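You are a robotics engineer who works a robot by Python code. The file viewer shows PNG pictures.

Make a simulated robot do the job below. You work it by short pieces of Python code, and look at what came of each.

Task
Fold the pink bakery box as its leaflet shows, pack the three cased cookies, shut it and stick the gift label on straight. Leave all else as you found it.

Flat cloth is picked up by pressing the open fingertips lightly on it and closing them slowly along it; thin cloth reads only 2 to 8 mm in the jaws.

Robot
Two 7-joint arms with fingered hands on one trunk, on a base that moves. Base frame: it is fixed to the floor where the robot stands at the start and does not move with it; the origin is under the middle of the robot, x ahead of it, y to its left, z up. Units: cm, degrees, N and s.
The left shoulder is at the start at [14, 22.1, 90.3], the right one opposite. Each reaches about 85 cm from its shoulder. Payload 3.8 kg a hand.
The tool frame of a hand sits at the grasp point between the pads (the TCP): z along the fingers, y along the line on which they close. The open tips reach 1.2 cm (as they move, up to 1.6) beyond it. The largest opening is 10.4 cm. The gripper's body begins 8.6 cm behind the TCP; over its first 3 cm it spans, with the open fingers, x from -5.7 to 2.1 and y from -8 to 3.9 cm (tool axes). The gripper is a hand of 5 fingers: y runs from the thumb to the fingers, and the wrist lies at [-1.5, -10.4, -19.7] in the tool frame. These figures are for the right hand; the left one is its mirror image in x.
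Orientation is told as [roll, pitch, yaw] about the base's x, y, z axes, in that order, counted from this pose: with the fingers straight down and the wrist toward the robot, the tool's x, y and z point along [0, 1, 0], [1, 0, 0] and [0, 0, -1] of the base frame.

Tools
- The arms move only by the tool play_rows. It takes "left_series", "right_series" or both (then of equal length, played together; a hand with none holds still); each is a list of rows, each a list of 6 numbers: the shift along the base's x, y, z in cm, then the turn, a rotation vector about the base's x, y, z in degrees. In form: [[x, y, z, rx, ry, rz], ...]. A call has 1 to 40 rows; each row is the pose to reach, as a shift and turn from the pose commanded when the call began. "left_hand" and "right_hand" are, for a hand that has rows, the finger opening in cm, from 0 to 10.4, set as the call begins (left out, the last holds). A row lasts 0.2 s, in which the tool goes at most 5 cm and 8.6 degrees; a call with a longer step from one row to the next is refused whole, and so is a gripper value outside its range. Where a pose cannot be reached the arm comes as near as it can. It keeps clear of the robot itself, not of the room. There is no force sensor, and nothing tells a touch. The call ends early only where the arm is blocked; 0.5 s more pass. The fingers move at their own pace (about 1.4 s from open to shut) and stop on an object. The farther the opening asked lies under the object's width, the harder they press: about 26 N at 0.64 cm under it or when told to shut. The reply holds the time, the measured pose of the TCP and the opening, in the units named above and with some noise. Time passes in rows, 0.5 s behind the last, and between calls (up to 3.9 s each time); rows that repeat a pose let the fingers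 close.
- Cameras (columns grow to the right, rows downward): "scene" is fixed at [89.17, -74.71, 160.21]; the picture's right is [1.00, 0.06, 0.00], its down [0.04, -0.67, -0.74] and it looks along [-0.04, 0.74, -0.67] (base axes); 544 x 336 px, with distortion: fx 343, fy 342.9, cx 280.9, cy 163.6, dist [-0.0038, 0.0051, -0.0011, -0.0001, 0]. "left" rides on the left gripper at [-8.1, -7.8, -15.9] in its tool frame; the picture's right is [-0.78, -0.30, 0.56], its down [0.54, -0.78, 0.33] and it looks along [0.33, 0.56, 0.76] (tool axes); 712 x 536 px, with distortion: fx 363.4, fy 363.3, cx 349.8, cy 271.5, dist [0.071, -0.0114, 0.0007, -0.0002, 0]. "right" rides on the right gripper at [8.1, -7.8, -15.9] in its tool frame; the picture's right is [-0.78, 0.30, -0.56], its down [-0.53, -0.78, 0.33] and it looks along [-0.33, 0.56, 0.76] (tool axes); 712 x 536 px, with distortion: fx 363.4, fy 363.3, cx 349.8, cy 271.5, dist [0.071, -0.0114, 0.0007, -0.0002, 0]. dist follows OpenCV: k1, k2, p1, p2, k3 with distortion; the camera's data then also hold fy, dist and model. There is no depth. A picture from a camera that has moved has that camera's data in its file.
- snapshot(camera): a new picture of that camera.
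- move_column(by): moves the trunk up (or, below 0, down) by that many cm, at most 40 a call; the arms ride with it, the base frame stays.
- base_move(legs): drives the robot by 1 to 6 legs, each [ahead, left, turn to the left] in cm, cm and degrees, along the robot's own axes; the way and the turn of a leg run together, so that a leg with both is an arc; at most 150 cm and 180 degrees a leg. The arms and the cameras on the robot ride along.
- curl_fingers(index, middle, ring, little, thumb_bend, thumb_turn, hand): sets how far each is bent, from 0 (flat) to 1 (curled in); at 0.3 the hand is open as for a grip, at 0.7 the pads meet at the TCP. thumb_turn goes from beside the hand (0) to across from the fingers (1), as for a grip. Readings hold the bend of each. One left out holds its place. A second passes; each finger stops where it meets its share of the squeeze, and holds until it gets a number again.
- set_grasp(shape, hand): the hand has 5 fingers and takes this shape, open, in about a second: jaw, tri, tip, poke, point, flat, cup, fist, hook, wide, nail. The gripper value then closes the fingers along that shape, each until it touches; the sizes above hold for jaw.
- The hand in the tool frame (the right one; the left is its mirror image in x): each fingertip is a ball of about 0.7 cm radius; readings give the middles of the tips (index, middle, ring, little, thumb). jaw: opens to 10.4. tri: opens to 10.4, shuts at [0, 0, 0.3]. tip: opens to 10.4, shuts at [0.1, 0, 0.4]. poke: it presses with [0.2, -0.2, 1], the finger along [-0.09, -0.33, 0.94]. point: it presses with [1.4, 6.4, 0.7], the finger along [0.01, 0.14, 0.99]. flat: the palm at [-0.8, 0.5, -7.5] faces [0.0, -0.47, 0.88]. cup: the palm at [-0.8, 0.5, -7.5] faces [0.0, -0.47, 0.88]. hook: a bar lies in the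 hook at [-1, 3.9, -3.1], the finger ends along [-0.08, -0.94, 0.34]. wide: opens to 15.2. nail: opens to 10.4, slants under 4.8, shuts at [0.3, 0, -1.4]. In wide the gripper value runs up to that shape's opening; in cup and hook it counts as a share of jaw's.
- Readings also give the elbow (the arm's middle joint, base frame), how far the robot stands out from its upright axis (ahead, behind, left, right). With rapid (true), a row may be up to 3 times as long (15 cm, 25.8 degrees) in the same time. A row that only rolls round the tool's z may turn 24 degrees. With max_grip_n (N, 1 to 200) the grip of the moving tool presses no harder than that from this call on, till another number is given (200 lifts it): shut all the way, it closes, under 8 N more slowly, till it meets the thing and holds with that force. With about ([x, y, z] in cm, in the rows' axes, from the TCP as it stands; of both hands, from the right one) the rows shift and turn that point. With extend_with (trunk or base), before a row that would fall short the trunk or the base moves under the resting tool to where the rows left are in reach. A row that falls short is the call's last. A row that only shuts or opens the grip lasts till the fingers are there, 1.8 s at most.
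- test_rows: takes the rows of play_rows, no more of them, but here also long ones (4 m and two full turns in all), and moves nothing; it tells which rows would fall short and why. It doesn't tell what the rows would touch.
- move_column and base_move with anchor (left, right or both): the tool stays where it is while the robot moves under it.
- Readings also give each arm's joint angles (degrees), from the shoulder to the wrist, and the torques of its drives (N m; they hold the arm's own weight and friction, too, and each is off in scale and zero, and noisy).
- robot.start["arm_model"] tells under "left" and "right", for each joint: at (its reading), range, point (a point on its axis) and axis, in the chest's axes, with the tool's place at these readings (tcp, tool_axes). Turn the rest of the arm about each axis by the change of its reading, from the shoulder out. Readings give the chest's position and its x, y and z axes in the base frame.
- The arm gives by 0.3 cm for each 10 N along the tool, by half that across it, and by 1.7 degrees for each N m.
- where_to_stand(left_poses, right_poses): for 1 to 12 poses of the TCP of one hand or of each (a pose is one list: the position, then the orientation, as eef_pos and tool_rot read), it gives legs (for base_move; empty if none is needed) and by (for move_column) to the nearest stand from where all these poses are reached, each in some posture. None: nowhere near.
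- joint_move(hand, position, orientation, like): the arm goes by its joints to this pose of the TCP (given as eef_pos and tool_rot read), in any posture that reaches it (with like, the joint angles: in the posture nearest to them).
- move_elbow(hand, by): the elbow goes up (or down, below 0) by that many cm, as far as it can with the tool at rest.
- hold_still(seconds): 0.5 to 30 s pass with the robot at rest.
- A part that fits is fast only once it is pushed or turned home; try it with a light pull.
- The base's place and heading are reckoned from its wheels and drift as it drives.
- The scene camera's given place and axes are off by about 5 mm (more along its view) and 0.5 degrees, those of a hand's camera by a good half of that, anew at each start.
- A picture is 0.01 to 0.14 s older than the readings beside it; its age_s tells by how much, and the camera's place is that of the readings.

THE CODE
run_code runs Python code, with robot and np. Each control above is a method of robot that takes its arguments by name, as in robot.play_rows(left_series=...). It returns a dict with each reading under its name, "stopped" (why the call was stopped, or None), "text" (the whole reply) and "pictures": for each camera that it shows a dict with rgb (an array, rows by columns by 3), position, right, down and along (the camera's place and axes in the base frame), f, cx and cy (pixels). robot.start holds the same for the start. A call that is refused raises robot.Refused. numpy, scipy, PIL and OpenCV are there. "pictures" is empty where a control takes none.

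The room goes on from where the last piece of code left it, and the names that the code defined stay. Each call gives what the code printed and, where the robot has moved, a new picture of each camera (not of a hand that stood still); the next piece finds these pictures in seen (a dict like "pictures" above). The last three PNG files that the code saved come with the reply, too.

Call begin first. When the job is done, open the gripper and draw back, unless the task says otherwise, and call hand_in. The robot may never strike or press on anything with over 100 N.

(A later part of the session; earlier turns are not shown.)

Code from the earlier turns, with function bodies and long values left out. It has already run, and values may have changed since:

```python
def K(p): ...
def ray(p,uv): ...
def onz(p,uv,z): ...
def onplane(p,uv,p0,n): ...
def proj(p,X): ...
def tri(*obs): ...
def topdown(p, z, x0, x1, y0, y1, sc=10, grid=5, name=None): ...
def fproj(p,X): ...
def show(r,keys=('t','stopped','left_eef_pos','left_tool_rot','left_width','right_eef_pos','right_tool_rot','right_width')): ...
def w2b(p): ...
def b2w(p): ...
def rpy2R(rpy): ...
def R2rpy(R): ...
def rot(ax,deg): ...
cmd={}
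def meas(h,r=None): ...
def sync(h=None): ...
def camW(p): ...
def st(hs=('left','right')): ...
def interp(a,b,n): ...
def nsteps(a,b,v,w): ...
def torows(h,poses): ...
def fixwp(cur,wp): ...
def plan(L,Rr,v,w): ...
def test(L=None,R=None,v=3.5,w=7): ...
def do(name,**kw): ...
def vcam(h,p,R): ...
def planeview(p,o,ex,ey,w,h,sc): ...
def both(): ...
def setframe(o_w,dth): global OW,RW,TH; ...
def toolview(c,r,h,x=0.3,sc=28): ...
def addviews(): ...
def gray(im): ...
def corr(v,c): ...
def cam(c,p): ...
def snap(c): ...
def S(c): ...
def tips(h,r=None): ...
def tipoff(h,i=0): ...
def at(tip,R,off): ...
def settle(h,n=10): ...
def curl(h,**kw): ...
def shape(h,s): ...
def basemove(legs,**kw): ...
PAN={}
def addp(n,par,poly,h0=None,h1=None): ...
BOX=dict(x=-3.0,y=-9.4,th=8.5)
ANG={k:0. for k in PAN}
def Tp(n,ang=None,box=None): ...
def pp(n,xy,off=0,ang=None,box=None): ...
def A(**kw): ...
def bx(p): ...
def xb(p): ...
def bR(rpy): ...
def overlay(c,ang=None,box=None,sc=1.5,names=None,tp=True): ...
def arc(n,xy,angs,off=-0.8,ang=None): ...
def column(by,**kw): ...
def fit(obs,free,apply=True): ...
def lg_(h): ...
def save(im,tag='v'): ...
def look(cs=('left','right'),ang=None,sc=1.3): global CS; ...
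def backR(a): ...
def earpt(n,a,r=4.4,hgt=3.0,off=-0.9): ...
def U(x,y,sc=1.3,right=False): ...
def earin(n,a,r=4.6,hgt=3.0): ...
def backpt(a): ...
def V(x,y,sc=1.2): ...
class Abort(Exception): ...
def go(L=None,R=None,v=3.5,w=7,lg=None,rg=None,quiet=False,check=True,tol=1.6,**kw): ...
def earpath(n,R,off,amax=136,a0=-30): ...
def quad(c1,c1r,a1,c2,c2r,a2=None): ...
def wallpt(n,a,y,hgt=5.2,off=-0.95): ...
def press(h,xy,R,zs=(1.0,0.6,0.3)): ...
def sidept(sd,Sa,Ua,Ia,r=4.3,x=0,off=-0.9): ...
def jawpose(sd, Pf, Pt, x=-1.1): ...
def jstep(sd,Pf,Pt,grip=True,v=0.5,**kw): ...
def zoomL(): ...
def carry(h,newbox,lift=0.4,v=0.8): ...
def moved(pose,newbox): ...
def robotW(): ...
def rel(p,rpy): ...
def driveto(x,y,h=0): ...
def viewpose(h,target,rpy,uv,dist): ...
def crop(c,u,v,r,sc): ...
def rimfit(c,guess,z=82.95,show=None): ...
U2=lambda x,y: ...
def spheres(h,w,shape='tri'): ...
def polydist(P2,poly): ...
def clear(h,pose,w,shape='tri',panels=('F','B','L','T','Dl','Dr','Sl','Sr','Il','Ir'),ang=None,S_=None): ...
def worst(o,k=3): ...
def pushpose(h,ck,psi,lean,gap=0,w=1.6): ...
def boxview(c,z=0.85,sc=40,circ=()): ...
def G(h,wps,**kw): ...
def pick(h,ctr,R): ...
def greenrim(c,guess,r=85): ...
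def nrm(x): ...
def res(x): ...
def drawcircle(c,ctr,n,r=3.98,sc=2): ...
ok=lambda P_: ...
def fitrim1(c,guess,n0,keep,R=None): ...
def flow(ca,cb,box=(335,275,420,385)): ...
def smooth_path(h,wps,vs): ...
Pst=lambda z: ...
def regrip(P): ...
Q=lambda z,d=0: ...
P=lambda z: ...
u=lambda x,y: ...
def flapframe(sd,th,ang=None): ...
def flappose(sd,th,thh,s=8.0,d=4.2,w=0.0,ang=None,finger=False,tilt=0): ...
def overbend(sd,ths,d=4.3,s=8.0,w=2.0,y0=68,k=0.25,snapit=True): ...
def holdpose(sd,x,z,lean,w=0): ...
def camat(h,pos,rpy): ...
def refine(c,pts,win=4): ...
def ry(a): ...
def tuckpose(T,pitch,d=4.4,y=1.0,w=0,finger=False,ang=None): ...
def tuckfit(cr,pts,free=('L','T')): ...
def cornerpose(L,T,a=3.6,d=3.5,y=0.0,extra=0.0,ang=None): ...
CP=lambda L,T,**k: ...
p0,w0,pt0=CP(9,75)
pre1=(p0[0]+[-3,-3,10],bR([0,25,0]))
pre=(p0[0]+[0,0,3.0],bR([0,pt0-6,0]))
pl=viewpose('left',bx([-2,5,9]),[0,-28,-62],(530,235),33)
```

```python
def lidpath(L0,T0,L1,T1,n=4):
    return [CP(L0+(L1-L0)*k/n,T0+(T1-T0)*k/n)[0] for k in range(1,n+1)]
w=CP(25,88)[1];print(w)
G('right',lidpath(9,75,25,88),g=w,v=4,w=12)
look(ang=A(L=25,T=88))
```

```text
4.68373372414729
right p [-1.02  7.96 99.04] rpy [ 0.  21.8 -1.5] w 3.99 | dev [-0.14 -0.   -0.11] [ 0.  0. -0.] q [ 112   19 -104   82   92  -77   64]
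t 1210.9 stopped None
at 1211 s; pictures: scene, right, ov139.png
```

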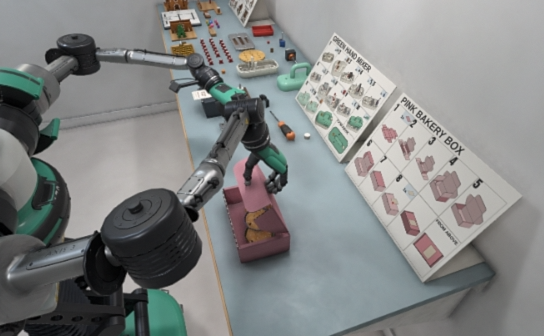

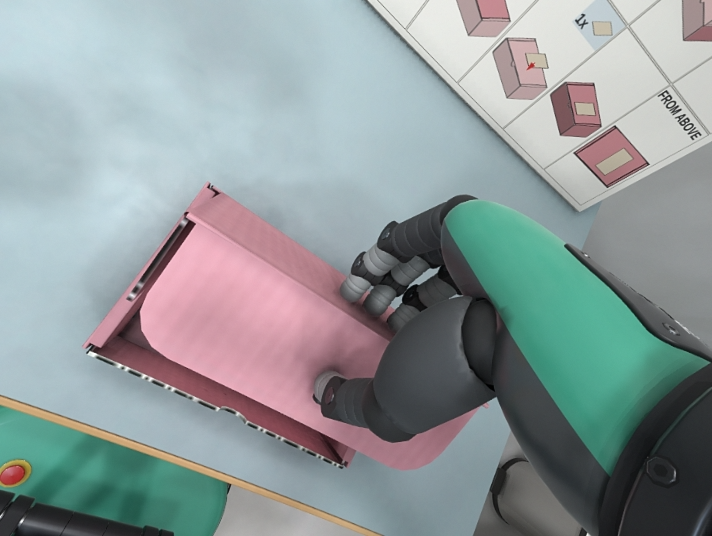

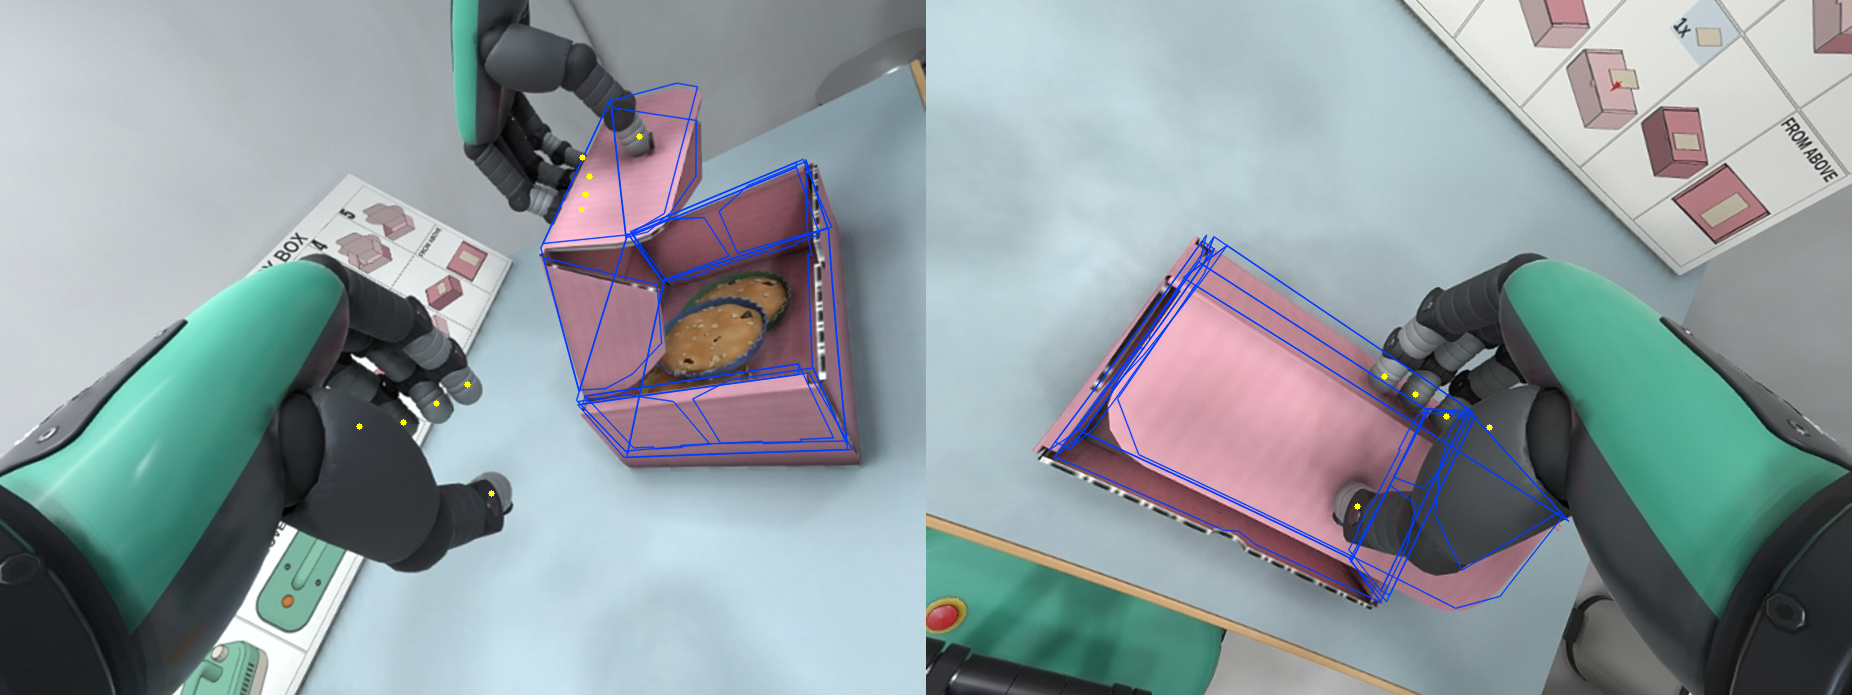

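```python
do('hold_still',seconds=0.5);st()
print(xb(tips('right')) if False else np.round([xb(t) for t in tips('right')],2))
print(np.round([xb(pp('L',(25.25-3.2,0),-0.8,A(L=25,T=88))),xb(pp('T',(25.25+3.7,0),-0.95,A(L=25,T=88)))],2))
print({k:PAN[k]['poly'] for k in ['L','T','Dl','F','Sl']})
look(ang=A(L=25,T=88))
save(np.hstack([crop(CS['left'],540,220,150,3),crop(CS['right'],220,330,150,3)]),'c')
```

```text
left p [  0.04  29.24 100.06] rpy [ -0.2 -27.9 -61.8] w 2.92 | dev [-0.07  0.12 -0.14] [0.  0.2 0.1] q [ 92  71 -92  96 145 -40 -67]
right p [-1.    7.98 99.06] rpy [-0.  21.9 -1.6] w 4.05 | dev [-0.12  0.01 -0.09] [ 0.   0.1 -0.1] q [ 112   19 -104   81   93  -77   64]
t 1211.4 stopped None
[[ 3.39  0.52 15.41]
 [ 3.54 -1.08 15.27]
 [ 3.37 -2.75 15.86]
 [ 3.82 -4.35 16.82]
 [-1.63 -0.1  17.55]]
[[ 3.94 -0.   15.37]
 [-1.8  -0.   17.67]]
{'L': array([[12.85, -9.1 ],
       [25.25, -9.1 ],
       [25.25,  9.1 ],
       [12.85,  9.1 ]]), 'T': array([[25.25, -8.7 ],
       [29.7 , -8.7 ],
       [31.1 , -7.2 ],
       [31.1 ,  7.2 ],
       [29.7 ,  8.7 ],
       [25.25,  8.7 ]]), 'Dl': array([[13.  ,  9.1 ],
       [13.5 , 11.  ],
       [15.3 , 12.9 ],
       [18.3 , 14.75],
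       [22.6 , 14.75],
       [24.6 ,  9.1 ]]), 'F': array([[ -6.3 ,  -9.9 ],
       [-12.85,  -9.9 ],
       [-12.85,  -1.  ],
       [-11.9 ,   0.  ],
       [-12.85,   1.  ],
       [-12.85,   9.9 ],
       [ -6.3 ,   9.9 ]]), 'Sl': array([[-6.5 , 10.25],
       [-6.5 , 16.7 ],
       [ 6.5 , 16.7 ],
       [ 6.5 , 10.25]])}
at 1211 s; pictures: scene, ov140.png, c141.png
```

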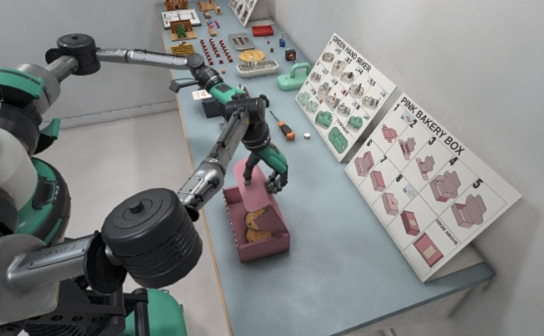

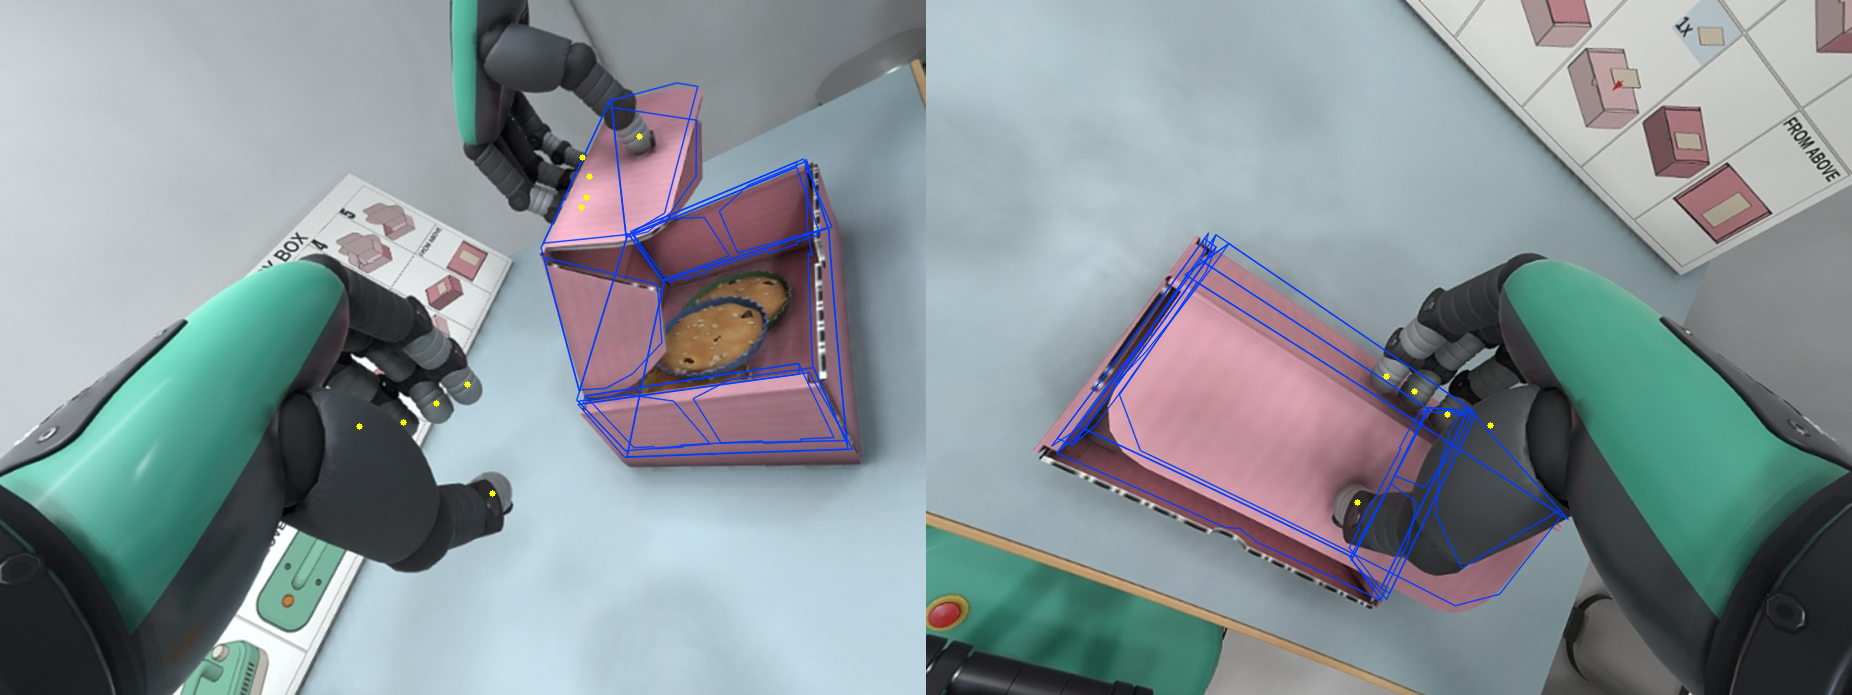

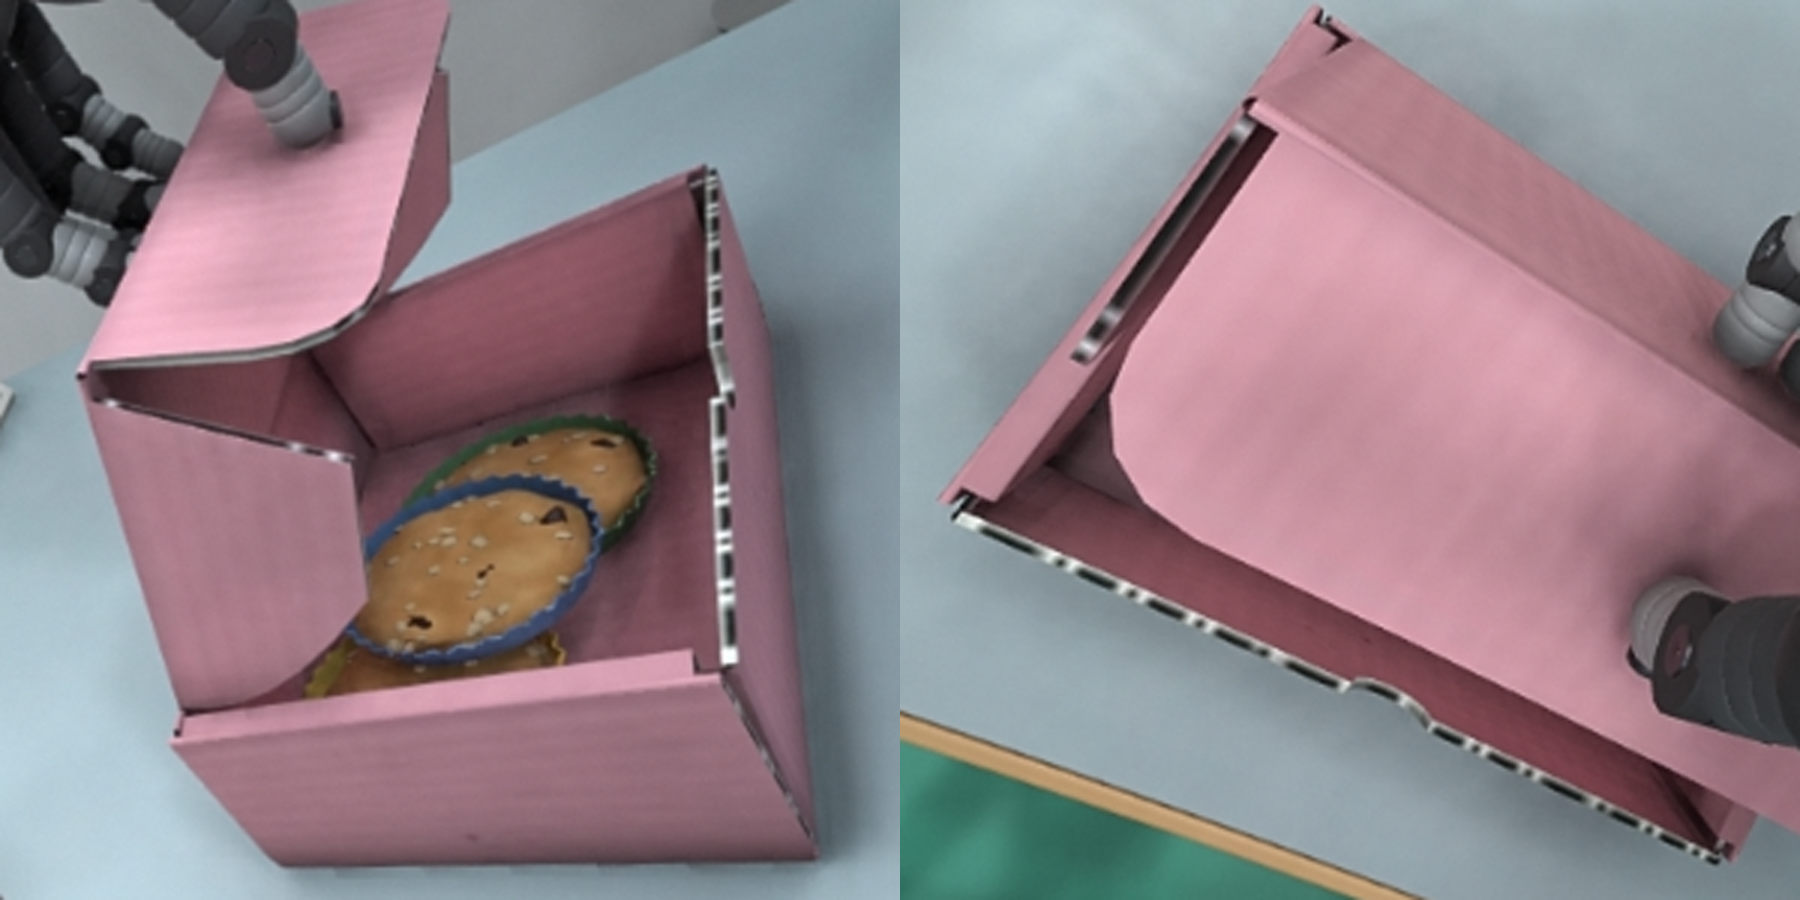

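```python
cl,cr=CS['left'],CS['right']
ANG.update(L=25,T=88)
Lp=lambda u,v:np.array([390+u/3,70+v/3]);Rp=lambda u,v:np.array([70+(u-900)/3,180+v/3])
fit([(cl,'F',(-12.85,9.9),Lp(728,662)),(cl,'F',(-12.85,-9.9),Lp(712,172)),(cl,'L',(25.25,9.1),Lp(82,372)),(cl,'Dl',(22.6,14.75),Lp(352,460)),
     (cr,'F',(-12.85,9.9),Rp(955,515)),(cr,'F',(-12.85,-9.9),Rp(1718,858)),(cr,'L',(25.25,9.1),Rp(1250,100)),(cr,'Dl',(22.6,14.75),Rp(1078,360)),(cl,'T',(31.1,7.2),Lp(385,292)),(cl,'base',(-6.3,10.25),Lp(815,858)),(cl,'base',(6.3,10.25),Lp(280,862))],['x','y','th','L','T','Dl'])
print(CP(45,96)[1])
```

```text
{'x': -2.6, 'y': 8.5, 'th': -2.1, 'L': 24.7, 'T': 89.2, 'Dl': 88.6} res [-1. -4. -0. -5.  1. -2.  2. -3. -2. -3. -1. -0. -5. -1. -0. -2. -3.  0. -2. -5.  1. -3.]
4.423716063283926
at 1211 s; pictures: none, as the robot has not moved
```

```python
BOX.update(x=-2.5,y=8.25,th=-1.9)
G('right',lidpath(25,88,45,96),v=4,w=12)
look(ang=A(L=45,T=96))
print(np.round([xb(t) for t in tips('right')],2))
save(np.hstack([crop(CS['left'],540,220,150,3),crop(CS['right'],220,330,150,3)]),'c')
```

```text
right p [-4.49  8.5  96.54] rpy [-0.1 -2.6 -1.7] w 4.02 | dev [-0.14  0.19  0.09] [-0.1  0.   0.2] q [ 117   24 -113  111   61  -71   97]
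t 1212.8 stopped None
[[ 0.69  0.78 14.01]
 [ 0.72 -0.85 13.98]
 [ 0.27 -2.68 14.36]
 [ 0.45 -4.16 15.43]
 [-4.88  0.17 13.74]]
at 1213 s; pictures: scene, right, ov142.png, c143.png
```

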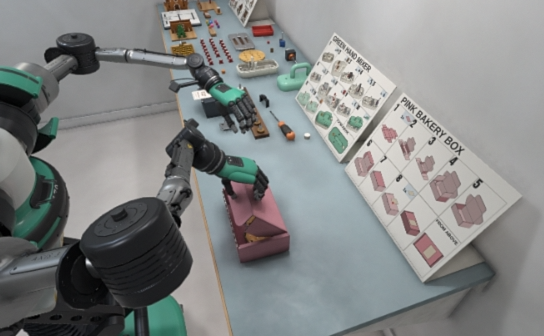

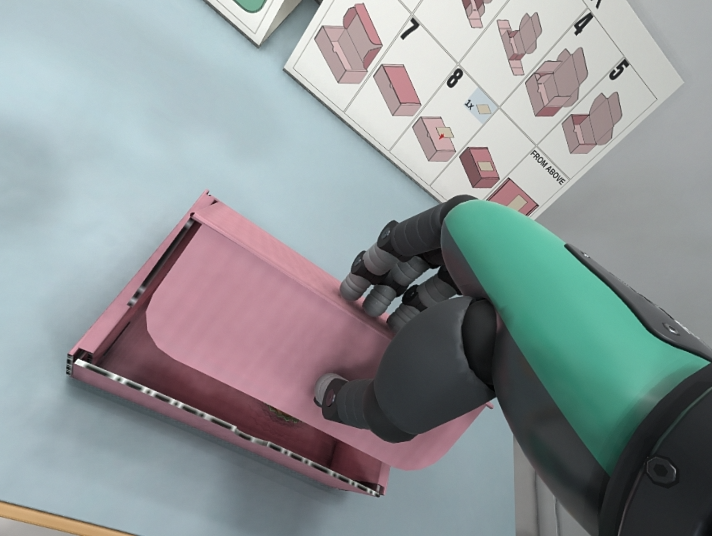

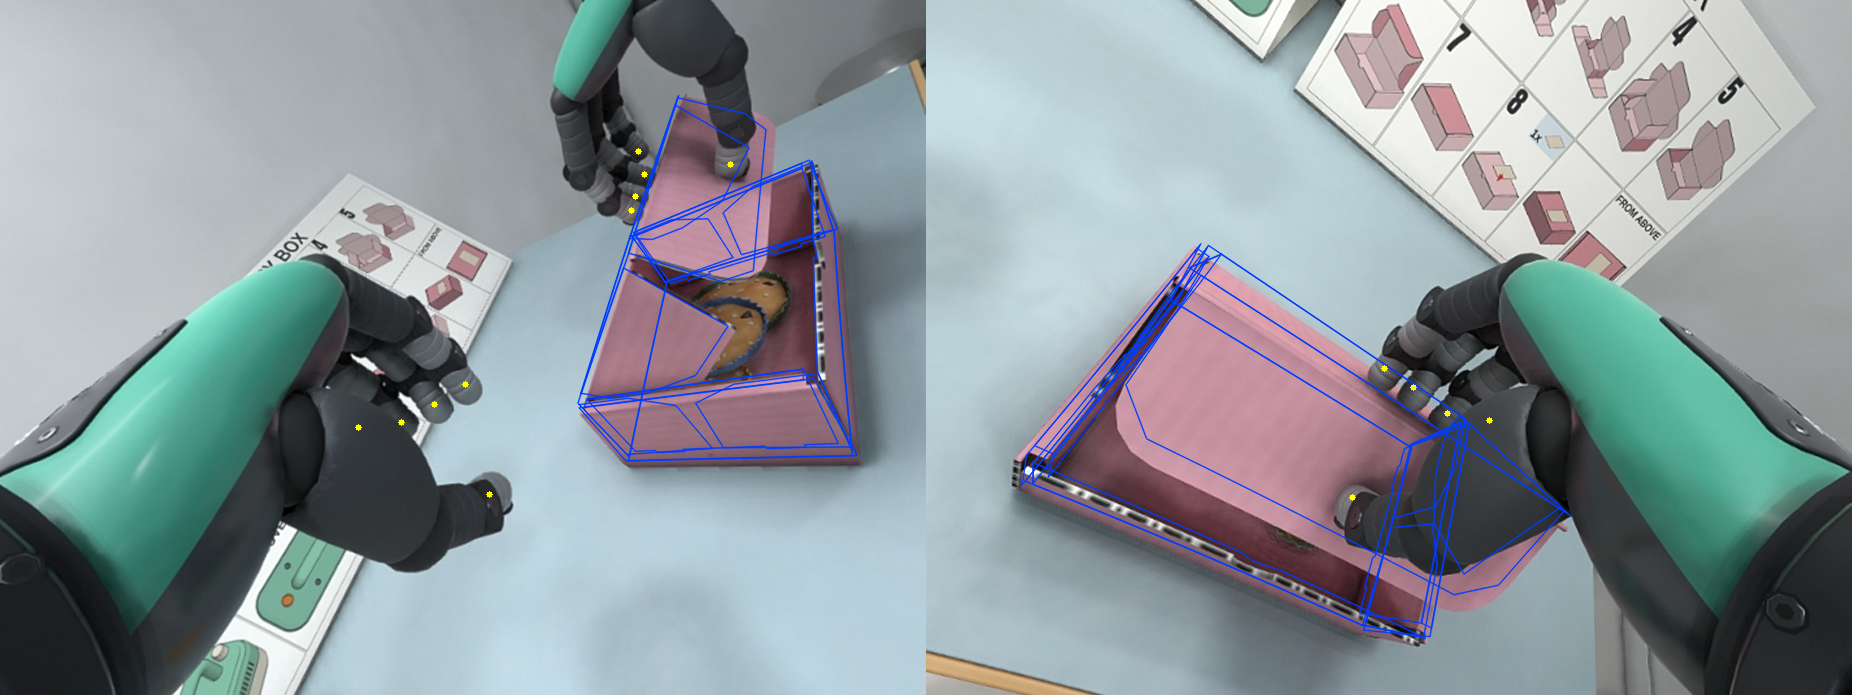

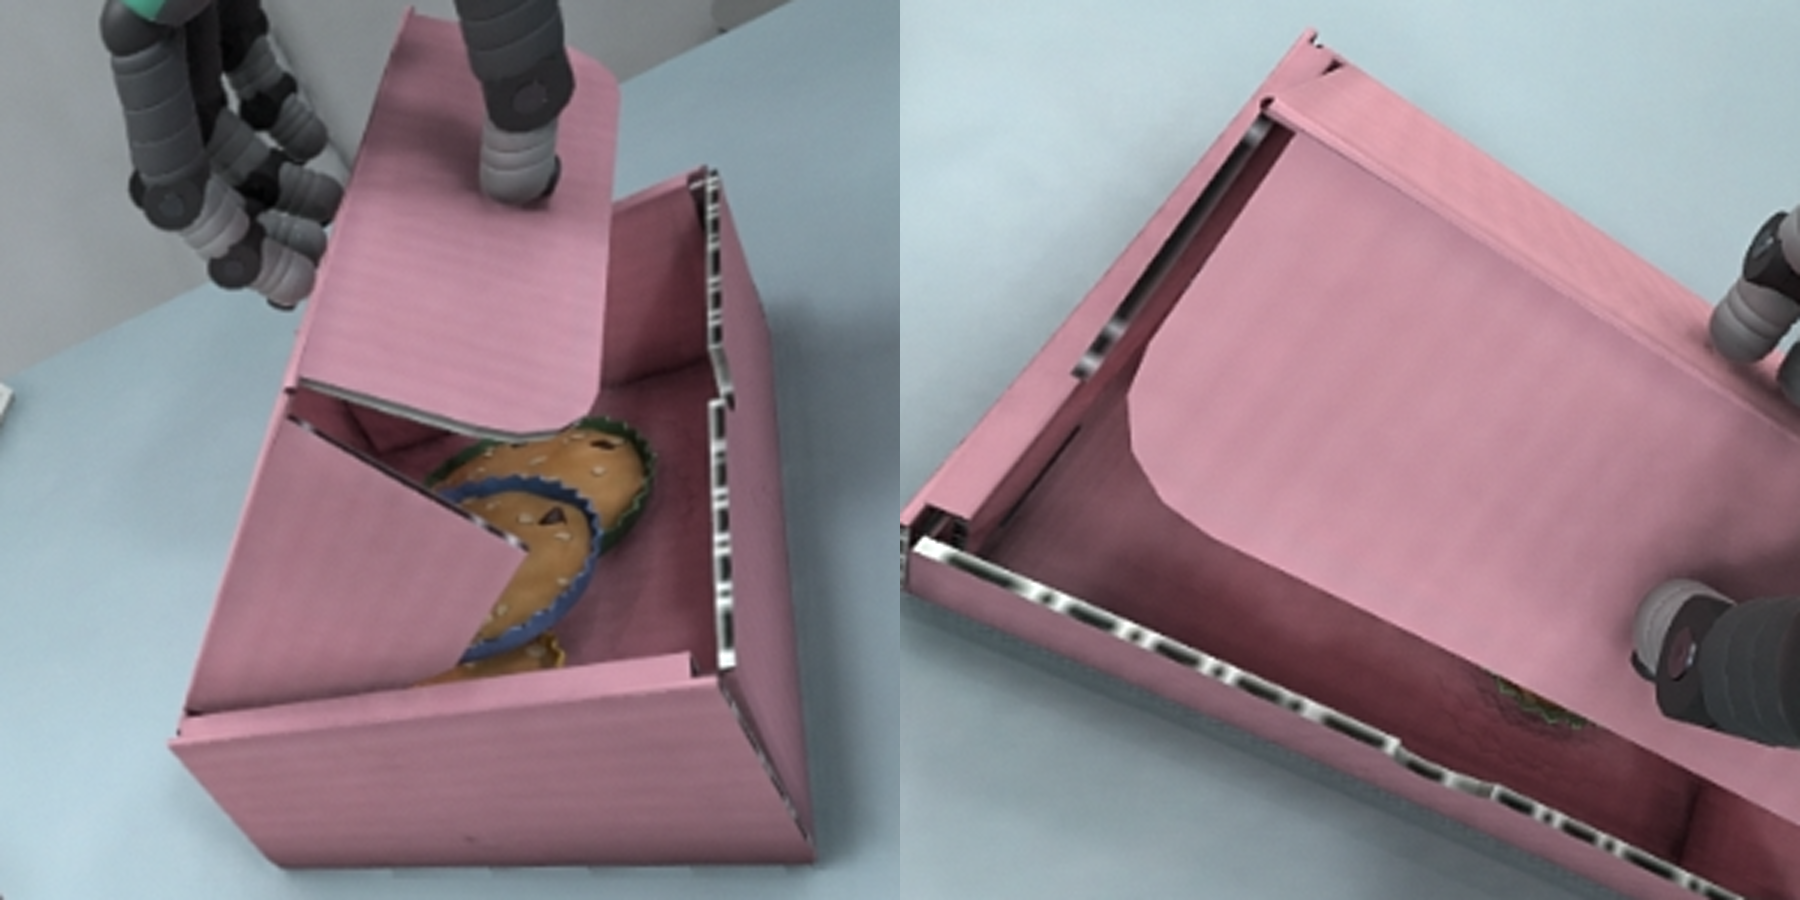

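```python
cl,cr=CS['left'],CS['right']
ANG.update(L=45,T=92)
fit([(cl,'F',(-12.85,9.9),Lp(728,665)),(cl,'F',(-12.85,-9.9),Lp(712,172)),(cl,'L',(25.25,9.1),Lp(290,388)),(cl,'L',(25.25,-9.1),Lp(413,10)),(cl,'Dl',(22.6,14.75),Lp(526,547)),
     (cr,'F',(-12.85,9.9),Rp(918,543)),(cr,'L',(25.25,9.1),Rp(1267,100)),(cr,'Dl',(22.6,14.75),Rp(1078,376)),(cl,'T',(31.1,7.0),Lp(598,400)),(cl,'T',(31.1,-7.0),Lp(620,92)),(cr,'T',(31.1,6.5),Rp(1210,536)),(cl,'base',(-6.3,10.25),Lp(815,858)),(cl,'base',(6.3,10.25),Lp(280,865))],['x','y','th','L','T','Dl'])
print(np.round([xb(t) for t in tips('right')],2))
for L,T in [(45,91),(55,95),(55,100),(60,100),(60,105),(65,95),(65,100),(65,105),(68,100),(68,105),(70,100),(72,100),(75,98)]:
    print(L,T,xb(pp('T',(31.1,0),-0.15,A(L=L,T=T))).round(2), 'w',round(CP(L,T)[1],2))
print('F top',xb(pp('F',(-12.85,3),0.15)).round(2))
save(crop(snap('scene'),255,220,60,7),'c')
```

```text
{'x': -2.7, 'y': 8.5, 'th': -1.6, 'L': 45.9, 'T': 92.0, 'Dl': 88.0} res [ 1. -5. -2. -4.  3.  0. -1. -1.  1.  1. -2. -3. -3. -0.  2. -3.  1.  1. -1. -3. -1. -4. -0. -4.  2. -3.]
[[ 0.95  0.57 14.01]
 [ 0.97 -1.06 13.98]
 [ 0.51 -2.89 14.36]
 [ 0.68 -4.38 15.43]
 [-4.63 -0.02 13.74]]
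45 91 [-6.04  0.   11.88] w 4.59
55 95 [-6.44  0.    9.35] w 4.46
55 100 [-6.01 -0.    9.08] w 4.28
60 100 [-6.18  0.    7.97] w 4.28
60 105 [-5.71 -0.    7.78] w 4.1
65 95 [-6.73  0.    7.04] w 4.46
65 100 [-6.26 -0.    6.85] w 4.28
65 105 [-5.77  0.    6.7 ] w 4.1
68 100 [-6.25 -0.    6.17] w 4.28
68 105 [-5.76 -0.    6.05] w 4.1
70 100 [-6.23 -0.    5.72] w 4.28
72 100 [-6.2   0.    5.27] w 4.28
75 98 [-6.31 -0.    4.64] w 4.35
F top [-6.52  3.    6.55]
at 1213 s; pictures: c144.png
```

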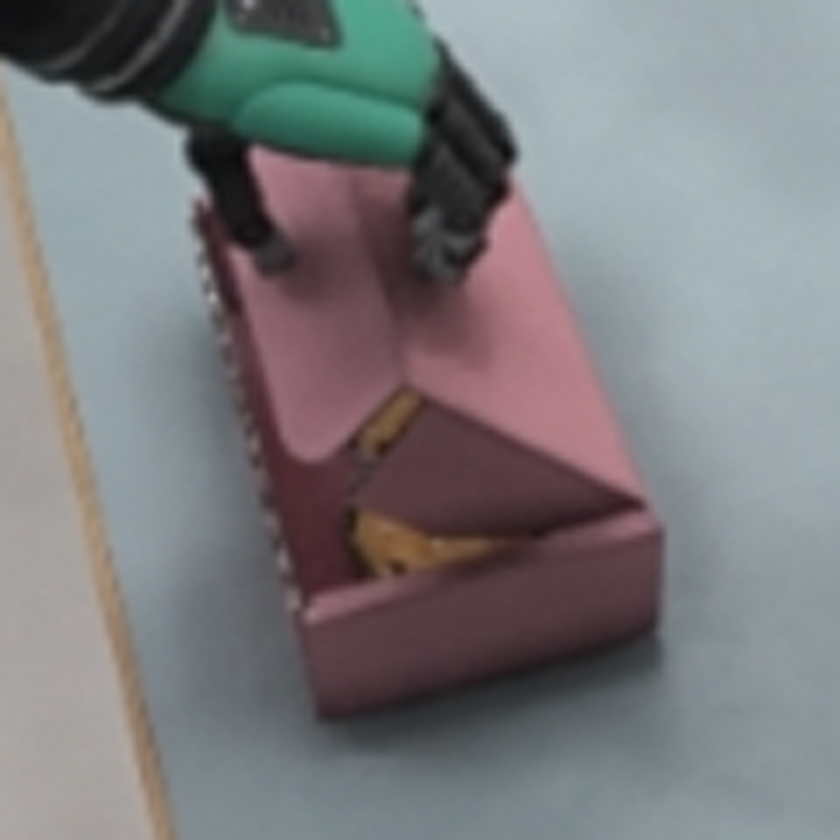

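```python
def contact():
    tp=tips('right');out=[]
    for i in (0,1,2,4):
        n='T' if i==4 else 'L'
        Rn,t=Tp(n,None);q=(tp[i]-t)@Rn;out.append(q)
    return np.round(out,2)
print(contact())
for a,d in [(2.6,3.3),(2.7,3.4),(2.8,3.5)]:
    print([(T,round(cornerpose(46,T,a,d)[1],2),round(cornerpose(46,T,a,d)[2],1)) for T in (92,100,105,108)])
```

```text
[[22.2   0.57 -0.92]
 [22.17 -1.06 -0.91]
 [22.75 -2.89 -0.83]
 [28.58 -0.02 -0.66]]
[(92, np.float64(3.87), np.float64(-3.3)), (100, np.float64(3.65), np.float64(-7.9)), (105, np.float64(3.5), np.float64(-10.8)), (108, np.float64(3.41), np.float64(-12.6))]
[(92, np.float64(4.01), np.float64(-3.2)), (100, np.float64(3.78), np.float64(-7.8)), (105, np.float64(3.62), np.float64(-10.7)), (108, np.float64(3.52), np.float64(-12.5))]
[(92, np.float64(4.15), np.float64(-3.1)), (100, np.float64(3.91), np.float64(-7.7)), (105, np.float64(3.74), np.float64(-10.6)), (108, np.float64(3.64), np.float64(-12.3))]
at 1213 s; pictures: none, as the robot has not moved
```

```python
def cp2(L,T,a,d,oF,oT,y=0.0):
    an=A(L=L,T=T)
    F=pp('L',(25.25-a,y),oF,an);Th=pp('T',(25.25+d,y),oT,an)
    v=xb(F)-xb(Th);sep=np.hypot(v[0],v[2]);pt=np.degrees(np.arctan2(-v[2],v[0]));w=sep-1.5
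    R=bR([0,pt,0])
    return ((F+Th)/2-R@np.array([0,-0.04,0.34]),R),w,pt
par=(3.05,3.35,-0.9,-0.7,-0.1)
a_=cp2(45.9,92,*par);print(a_[0][0].round(2),a_[1:],cmd['right'][0].round(2),R2rpy(cmd['right'][1]))
b_=cp2(56,105,*par);print(b_[0][0].round(2),b_[1:])
wp=[cp2(45.9+10.1*k/4,92+13*k/4,*par)[0] for k in range(1,5)]
G('right',wp,g=4.2,v=3,w=10)
look(ang=A(L=56,T=105))
ANG.update(L=56,T=105);print(contact())
save(np.hstack([crop(CS['left'],560,220,150,3),crop(CS['right'],220,330,150,3)]),'c')
```

```text
[-4.59  8.42 96.55] (np.float64(4.107987844942809), np.float64(-2.526669292080797)) [-4.35  8.31 96.45] [ 0.   -2.62 -1.9 ]
[-5.55  8.45 94.69] (np.float64(3.6779514116044494), np.float64(-19.484056623099605))
right p [-5.71  8.46 94.71] rpy [  0.4 -19.5  -1.5] w 4.33 | dev [-0.17  0.01  0.02] [ 0.4 -0.   0.2] q [ 117   22 -120  122   37  -79  117]
t 1214.0 stopped None
[[22.18  0.65 -0.96]
 [22.09 -1.18 -1.  ]
 [22.51 -2.9  -1.24]
 [28.86 -0.17 -1.09]]
at 1214 s; pictures: scene, right, ov145.png, c146.png
```

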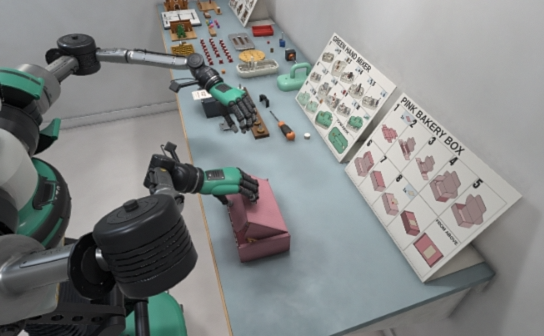

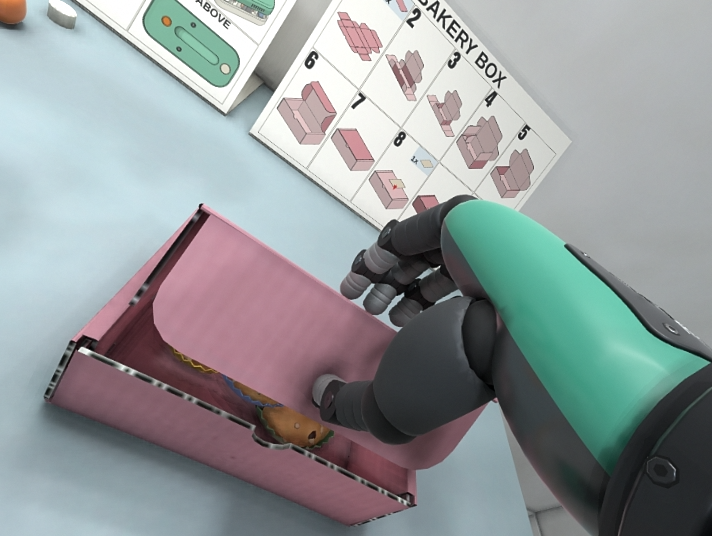

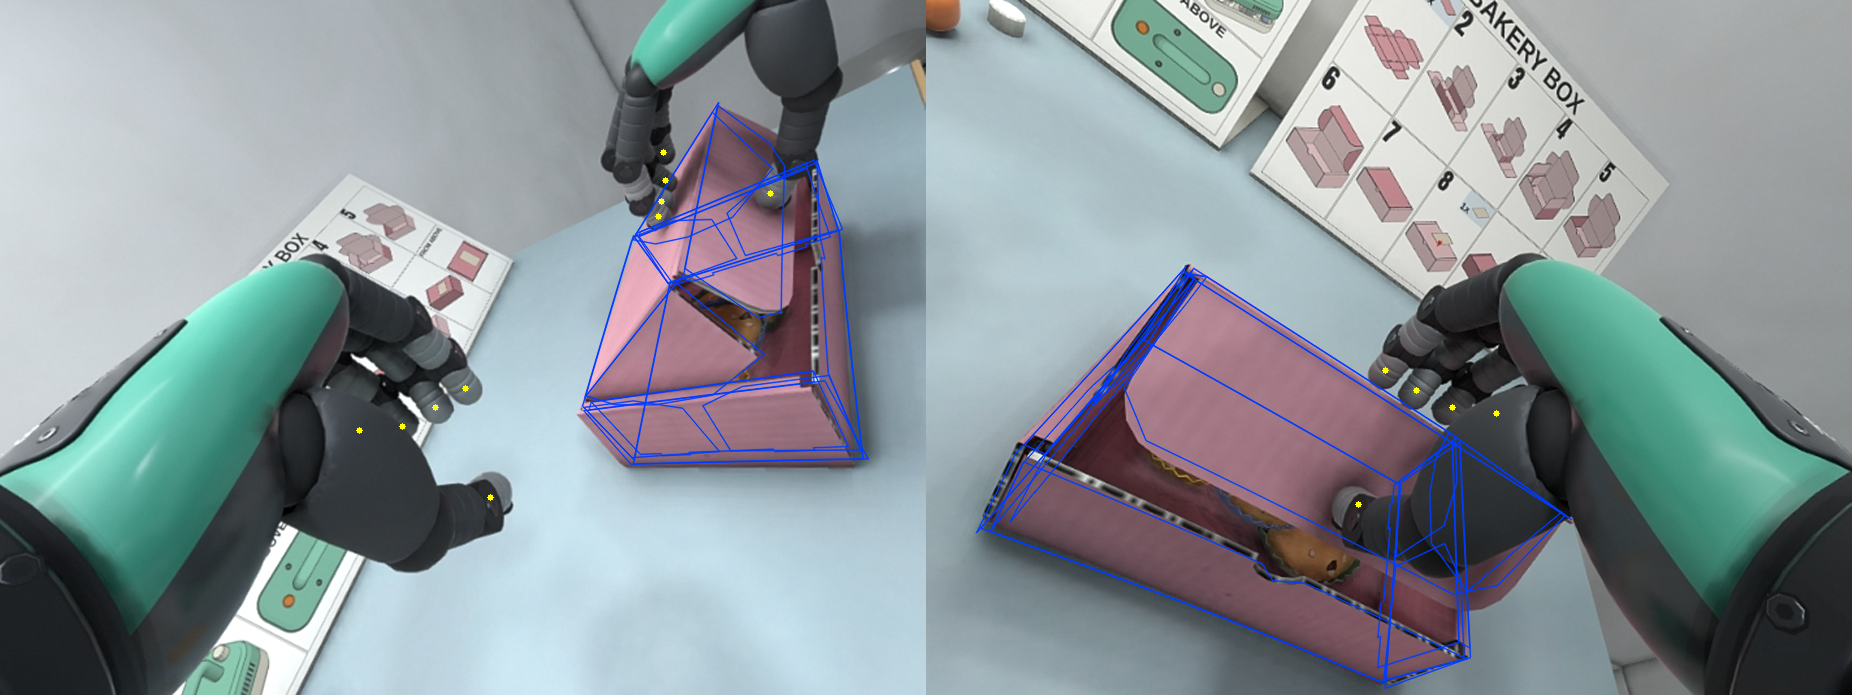

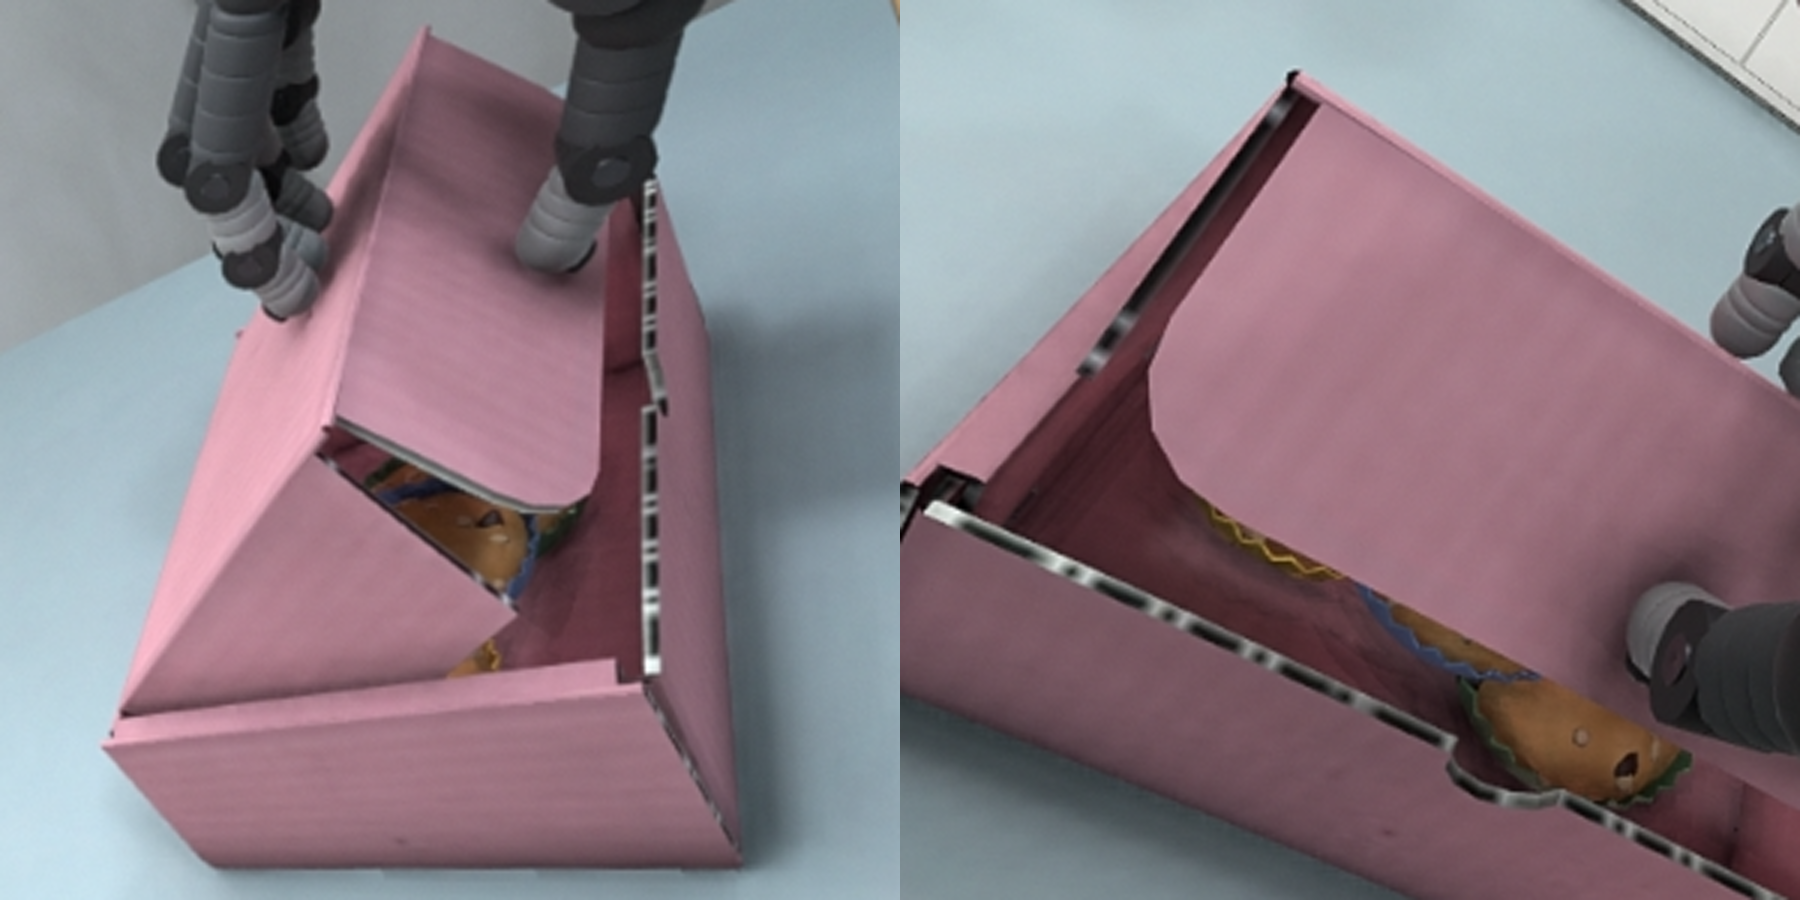

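```python
cl,cr=CS['left'],CS['right']
Lp=lambda u,v:np.array([410+u/3,70+v/3])
ANG.update(L=56,T=98)
fit([(cl,'F',(-12.85,9.9),Lp(652,672)),(cl,'F',(-12.85,-9.9),Lp(650,180)),(cl,'L',(25.25,9.1),Lp(326,430)),(cl,'L',(25.25,-9.1),Lp(428,28)),(cl,'Dl',(22.6,14.75),Lp(517,607)),
     (cr,'F',(-12.85,9.9),Rp(928,508)),(cr,'L',(25.25,9.1),Rp(1293,73)),(cr,'Dl',(22.6,14.75),Rp(1084,374)),(cl,'T',(31.1,7.0),Lp(598,475)),(cr,'T',(31.1,6.5),Rp(1235,520)),(cl,'base',(-6.3,10.25),Lp(740,862)),(cl,'base',(6.3,10.25),Lp(215,866))],['x','y','th','L','T','Dl'])
print(contact(), xb(pp('T',(31.1,0),-0.15)).round(2))
st()
```

```text
{'x': -2.5, 'y': 8.5, 'th': -2.2, 'L': 55.6, 'T': 92.8, 'Dl': 87.7} res [ 1. -5. -1. -5.  1. -1. -2.  0. -1.  1. -1. -3. -1.  0.  1. -1.  1.  1. -3. -3.  0. -4.  2. -3.]
[[22.37  0.6  -0.77]
 [22.26 -1.23 -0.82]
 [22.66 -2.95 -1.07]
 [29.2  -0.27 -0.46]] [-6.65  0.    9.33]
left p [  0.12  29.24 100.02] rpy [ -0.1 -27.9 -61.8] w 2.92 | dev [ 0.01  0.12 -0.18] [0.  0.1 0.2] q [ 93  71 -92  96 145 -40 -67]
right p [-5.71  8.46 94.71] rpy [  0.4 -19.5  -1.5] w 4.33 | dev [-0.17  0.01  0.02] [ 0.4 -0.   0.2] q [ 117   22 -120  122   37  -79  117]
t 1214.0 stopped None
at 1214 s; pictures: none, as the robot has not moved
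```

```python
def camplane(c,uv1,uv2):
    o,d1=ray(c,*uv1) if True else None
    _,d2=ray(c,*uv2)
    n=np.cross(d1,d2);n/=np.linalg.norm(n);return o,n
```

```text
at 1214 s; pictures: none, as the robot has not moved
```

```python
def camplane(c,uv1,uv2):
    o,d1=ray(c,uv1);_,d2=ray(c,uv2)
    n=np.cross(d1,d2);n/=np.linalg.norm(n);return o,n
def edge2(e1,e2,ys=(0,5)):
    out=[]
    for y in ys:
        o0=bx([0,y,0]);ex=bx([1,y,0])-o0;ez=np.array([0,0,1.])
        M=[];b=[]
        for e in (e1,e2):
            o,n=camplane(*e);M.append([n@ex,n@ez]);b.append(n@(o-o0))
        out.append(np.linalg.solve(M,b))
    return np.round(out,2)
print('cams',xb(np.array(cl['position'])).round(1),xb(np.array(cr['position'])).round(1))
print('tuck tip',edge2((cl,Lp(599,465),Lp(610,215)),(cr,Rp(1235,520),Rp(1560,690))))
print('wall top',edge2((cl,Lp(652,660),Lp(650,190)),(cr,Rp(935,511),Rp(1740,882))))
print('lid corner',edge2((cl,Lp(337,418),Lp(428,40)),(cr,Rp(1305,80),Rp(1790,395))))
```

```text
cams [-12.1  29.   28. ] [-16.1   7.5  24.3]
tuck tip [[-6.32  8.64]
 [-6.33  8.85]]
wall top [[-6.49  6.06]
 [-6.43  5.99]]
lid corner [[-3.72 14.43]
 [-3.61 14.35]]
at 1214 s; pictures: none, as the robot has not moved
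```

```python
ANG.update(L=55.6,T=97);c_=contact();print(c_)
par=(25.25-c_[0,0],c_[3,0]-25.25,c_[0,2],c_[3,2],-0.1)
a_=cp2(55.6,97,*par);print(a_[0][0].round(2),a_[1:],cmd['right'][0].round(2),R2rpy(cmd['right'][1]))
b_=cp2(60,108,*par);print(b_[0][0].round(2),b_[1:])
wp=[cp2(55.6+4.4*k/3,97+11*k/3,*par)[0] for k in range(1,4)]
G('right',wp,g=3.7,v=2,w=8)
ANG.update(L=60,T=106);look()
print(contact())
save(np.hstack([crop(CS['left'],560,220,150,3),crop(CS['right'],220,330,150,3)]),'c')
```

```text
[[22.37  0.6  -0.77]
 [22.26 -1.23 -0.82]
 [22.66 -2.95 -1.07]
 [29.17 -0.27 -0.74]]
[-5.75  8.53 94.66] (np.float64(4.193057293767141), np.float64(-19.165781771605236)) [-5.55  8.45 94.69] [  0.   -19.48  -1.59]
[-5.88  8.54 93.68] (np.float64(3.7887825177469674), np.float64(-30.347468460085256))
right p [-5.97  8.51 93.78] rpy [  0.  -30.3  -1.9] w 3.87 | dev [-0.1  -0.03  0.1 ] [0.  0.  0.3] q [ 113   17 -125  123   25  -89  126]
t 1215.1 stopped None
[[22.47  0.43 -0.82]
 [22.54 -1.22 -0.79]
 [22.8  -2.92 -0.73]
 [29.04 -0.2  -0.74]]
at 1215 s; pictures: scene, right, ov147.png, c148.png
```

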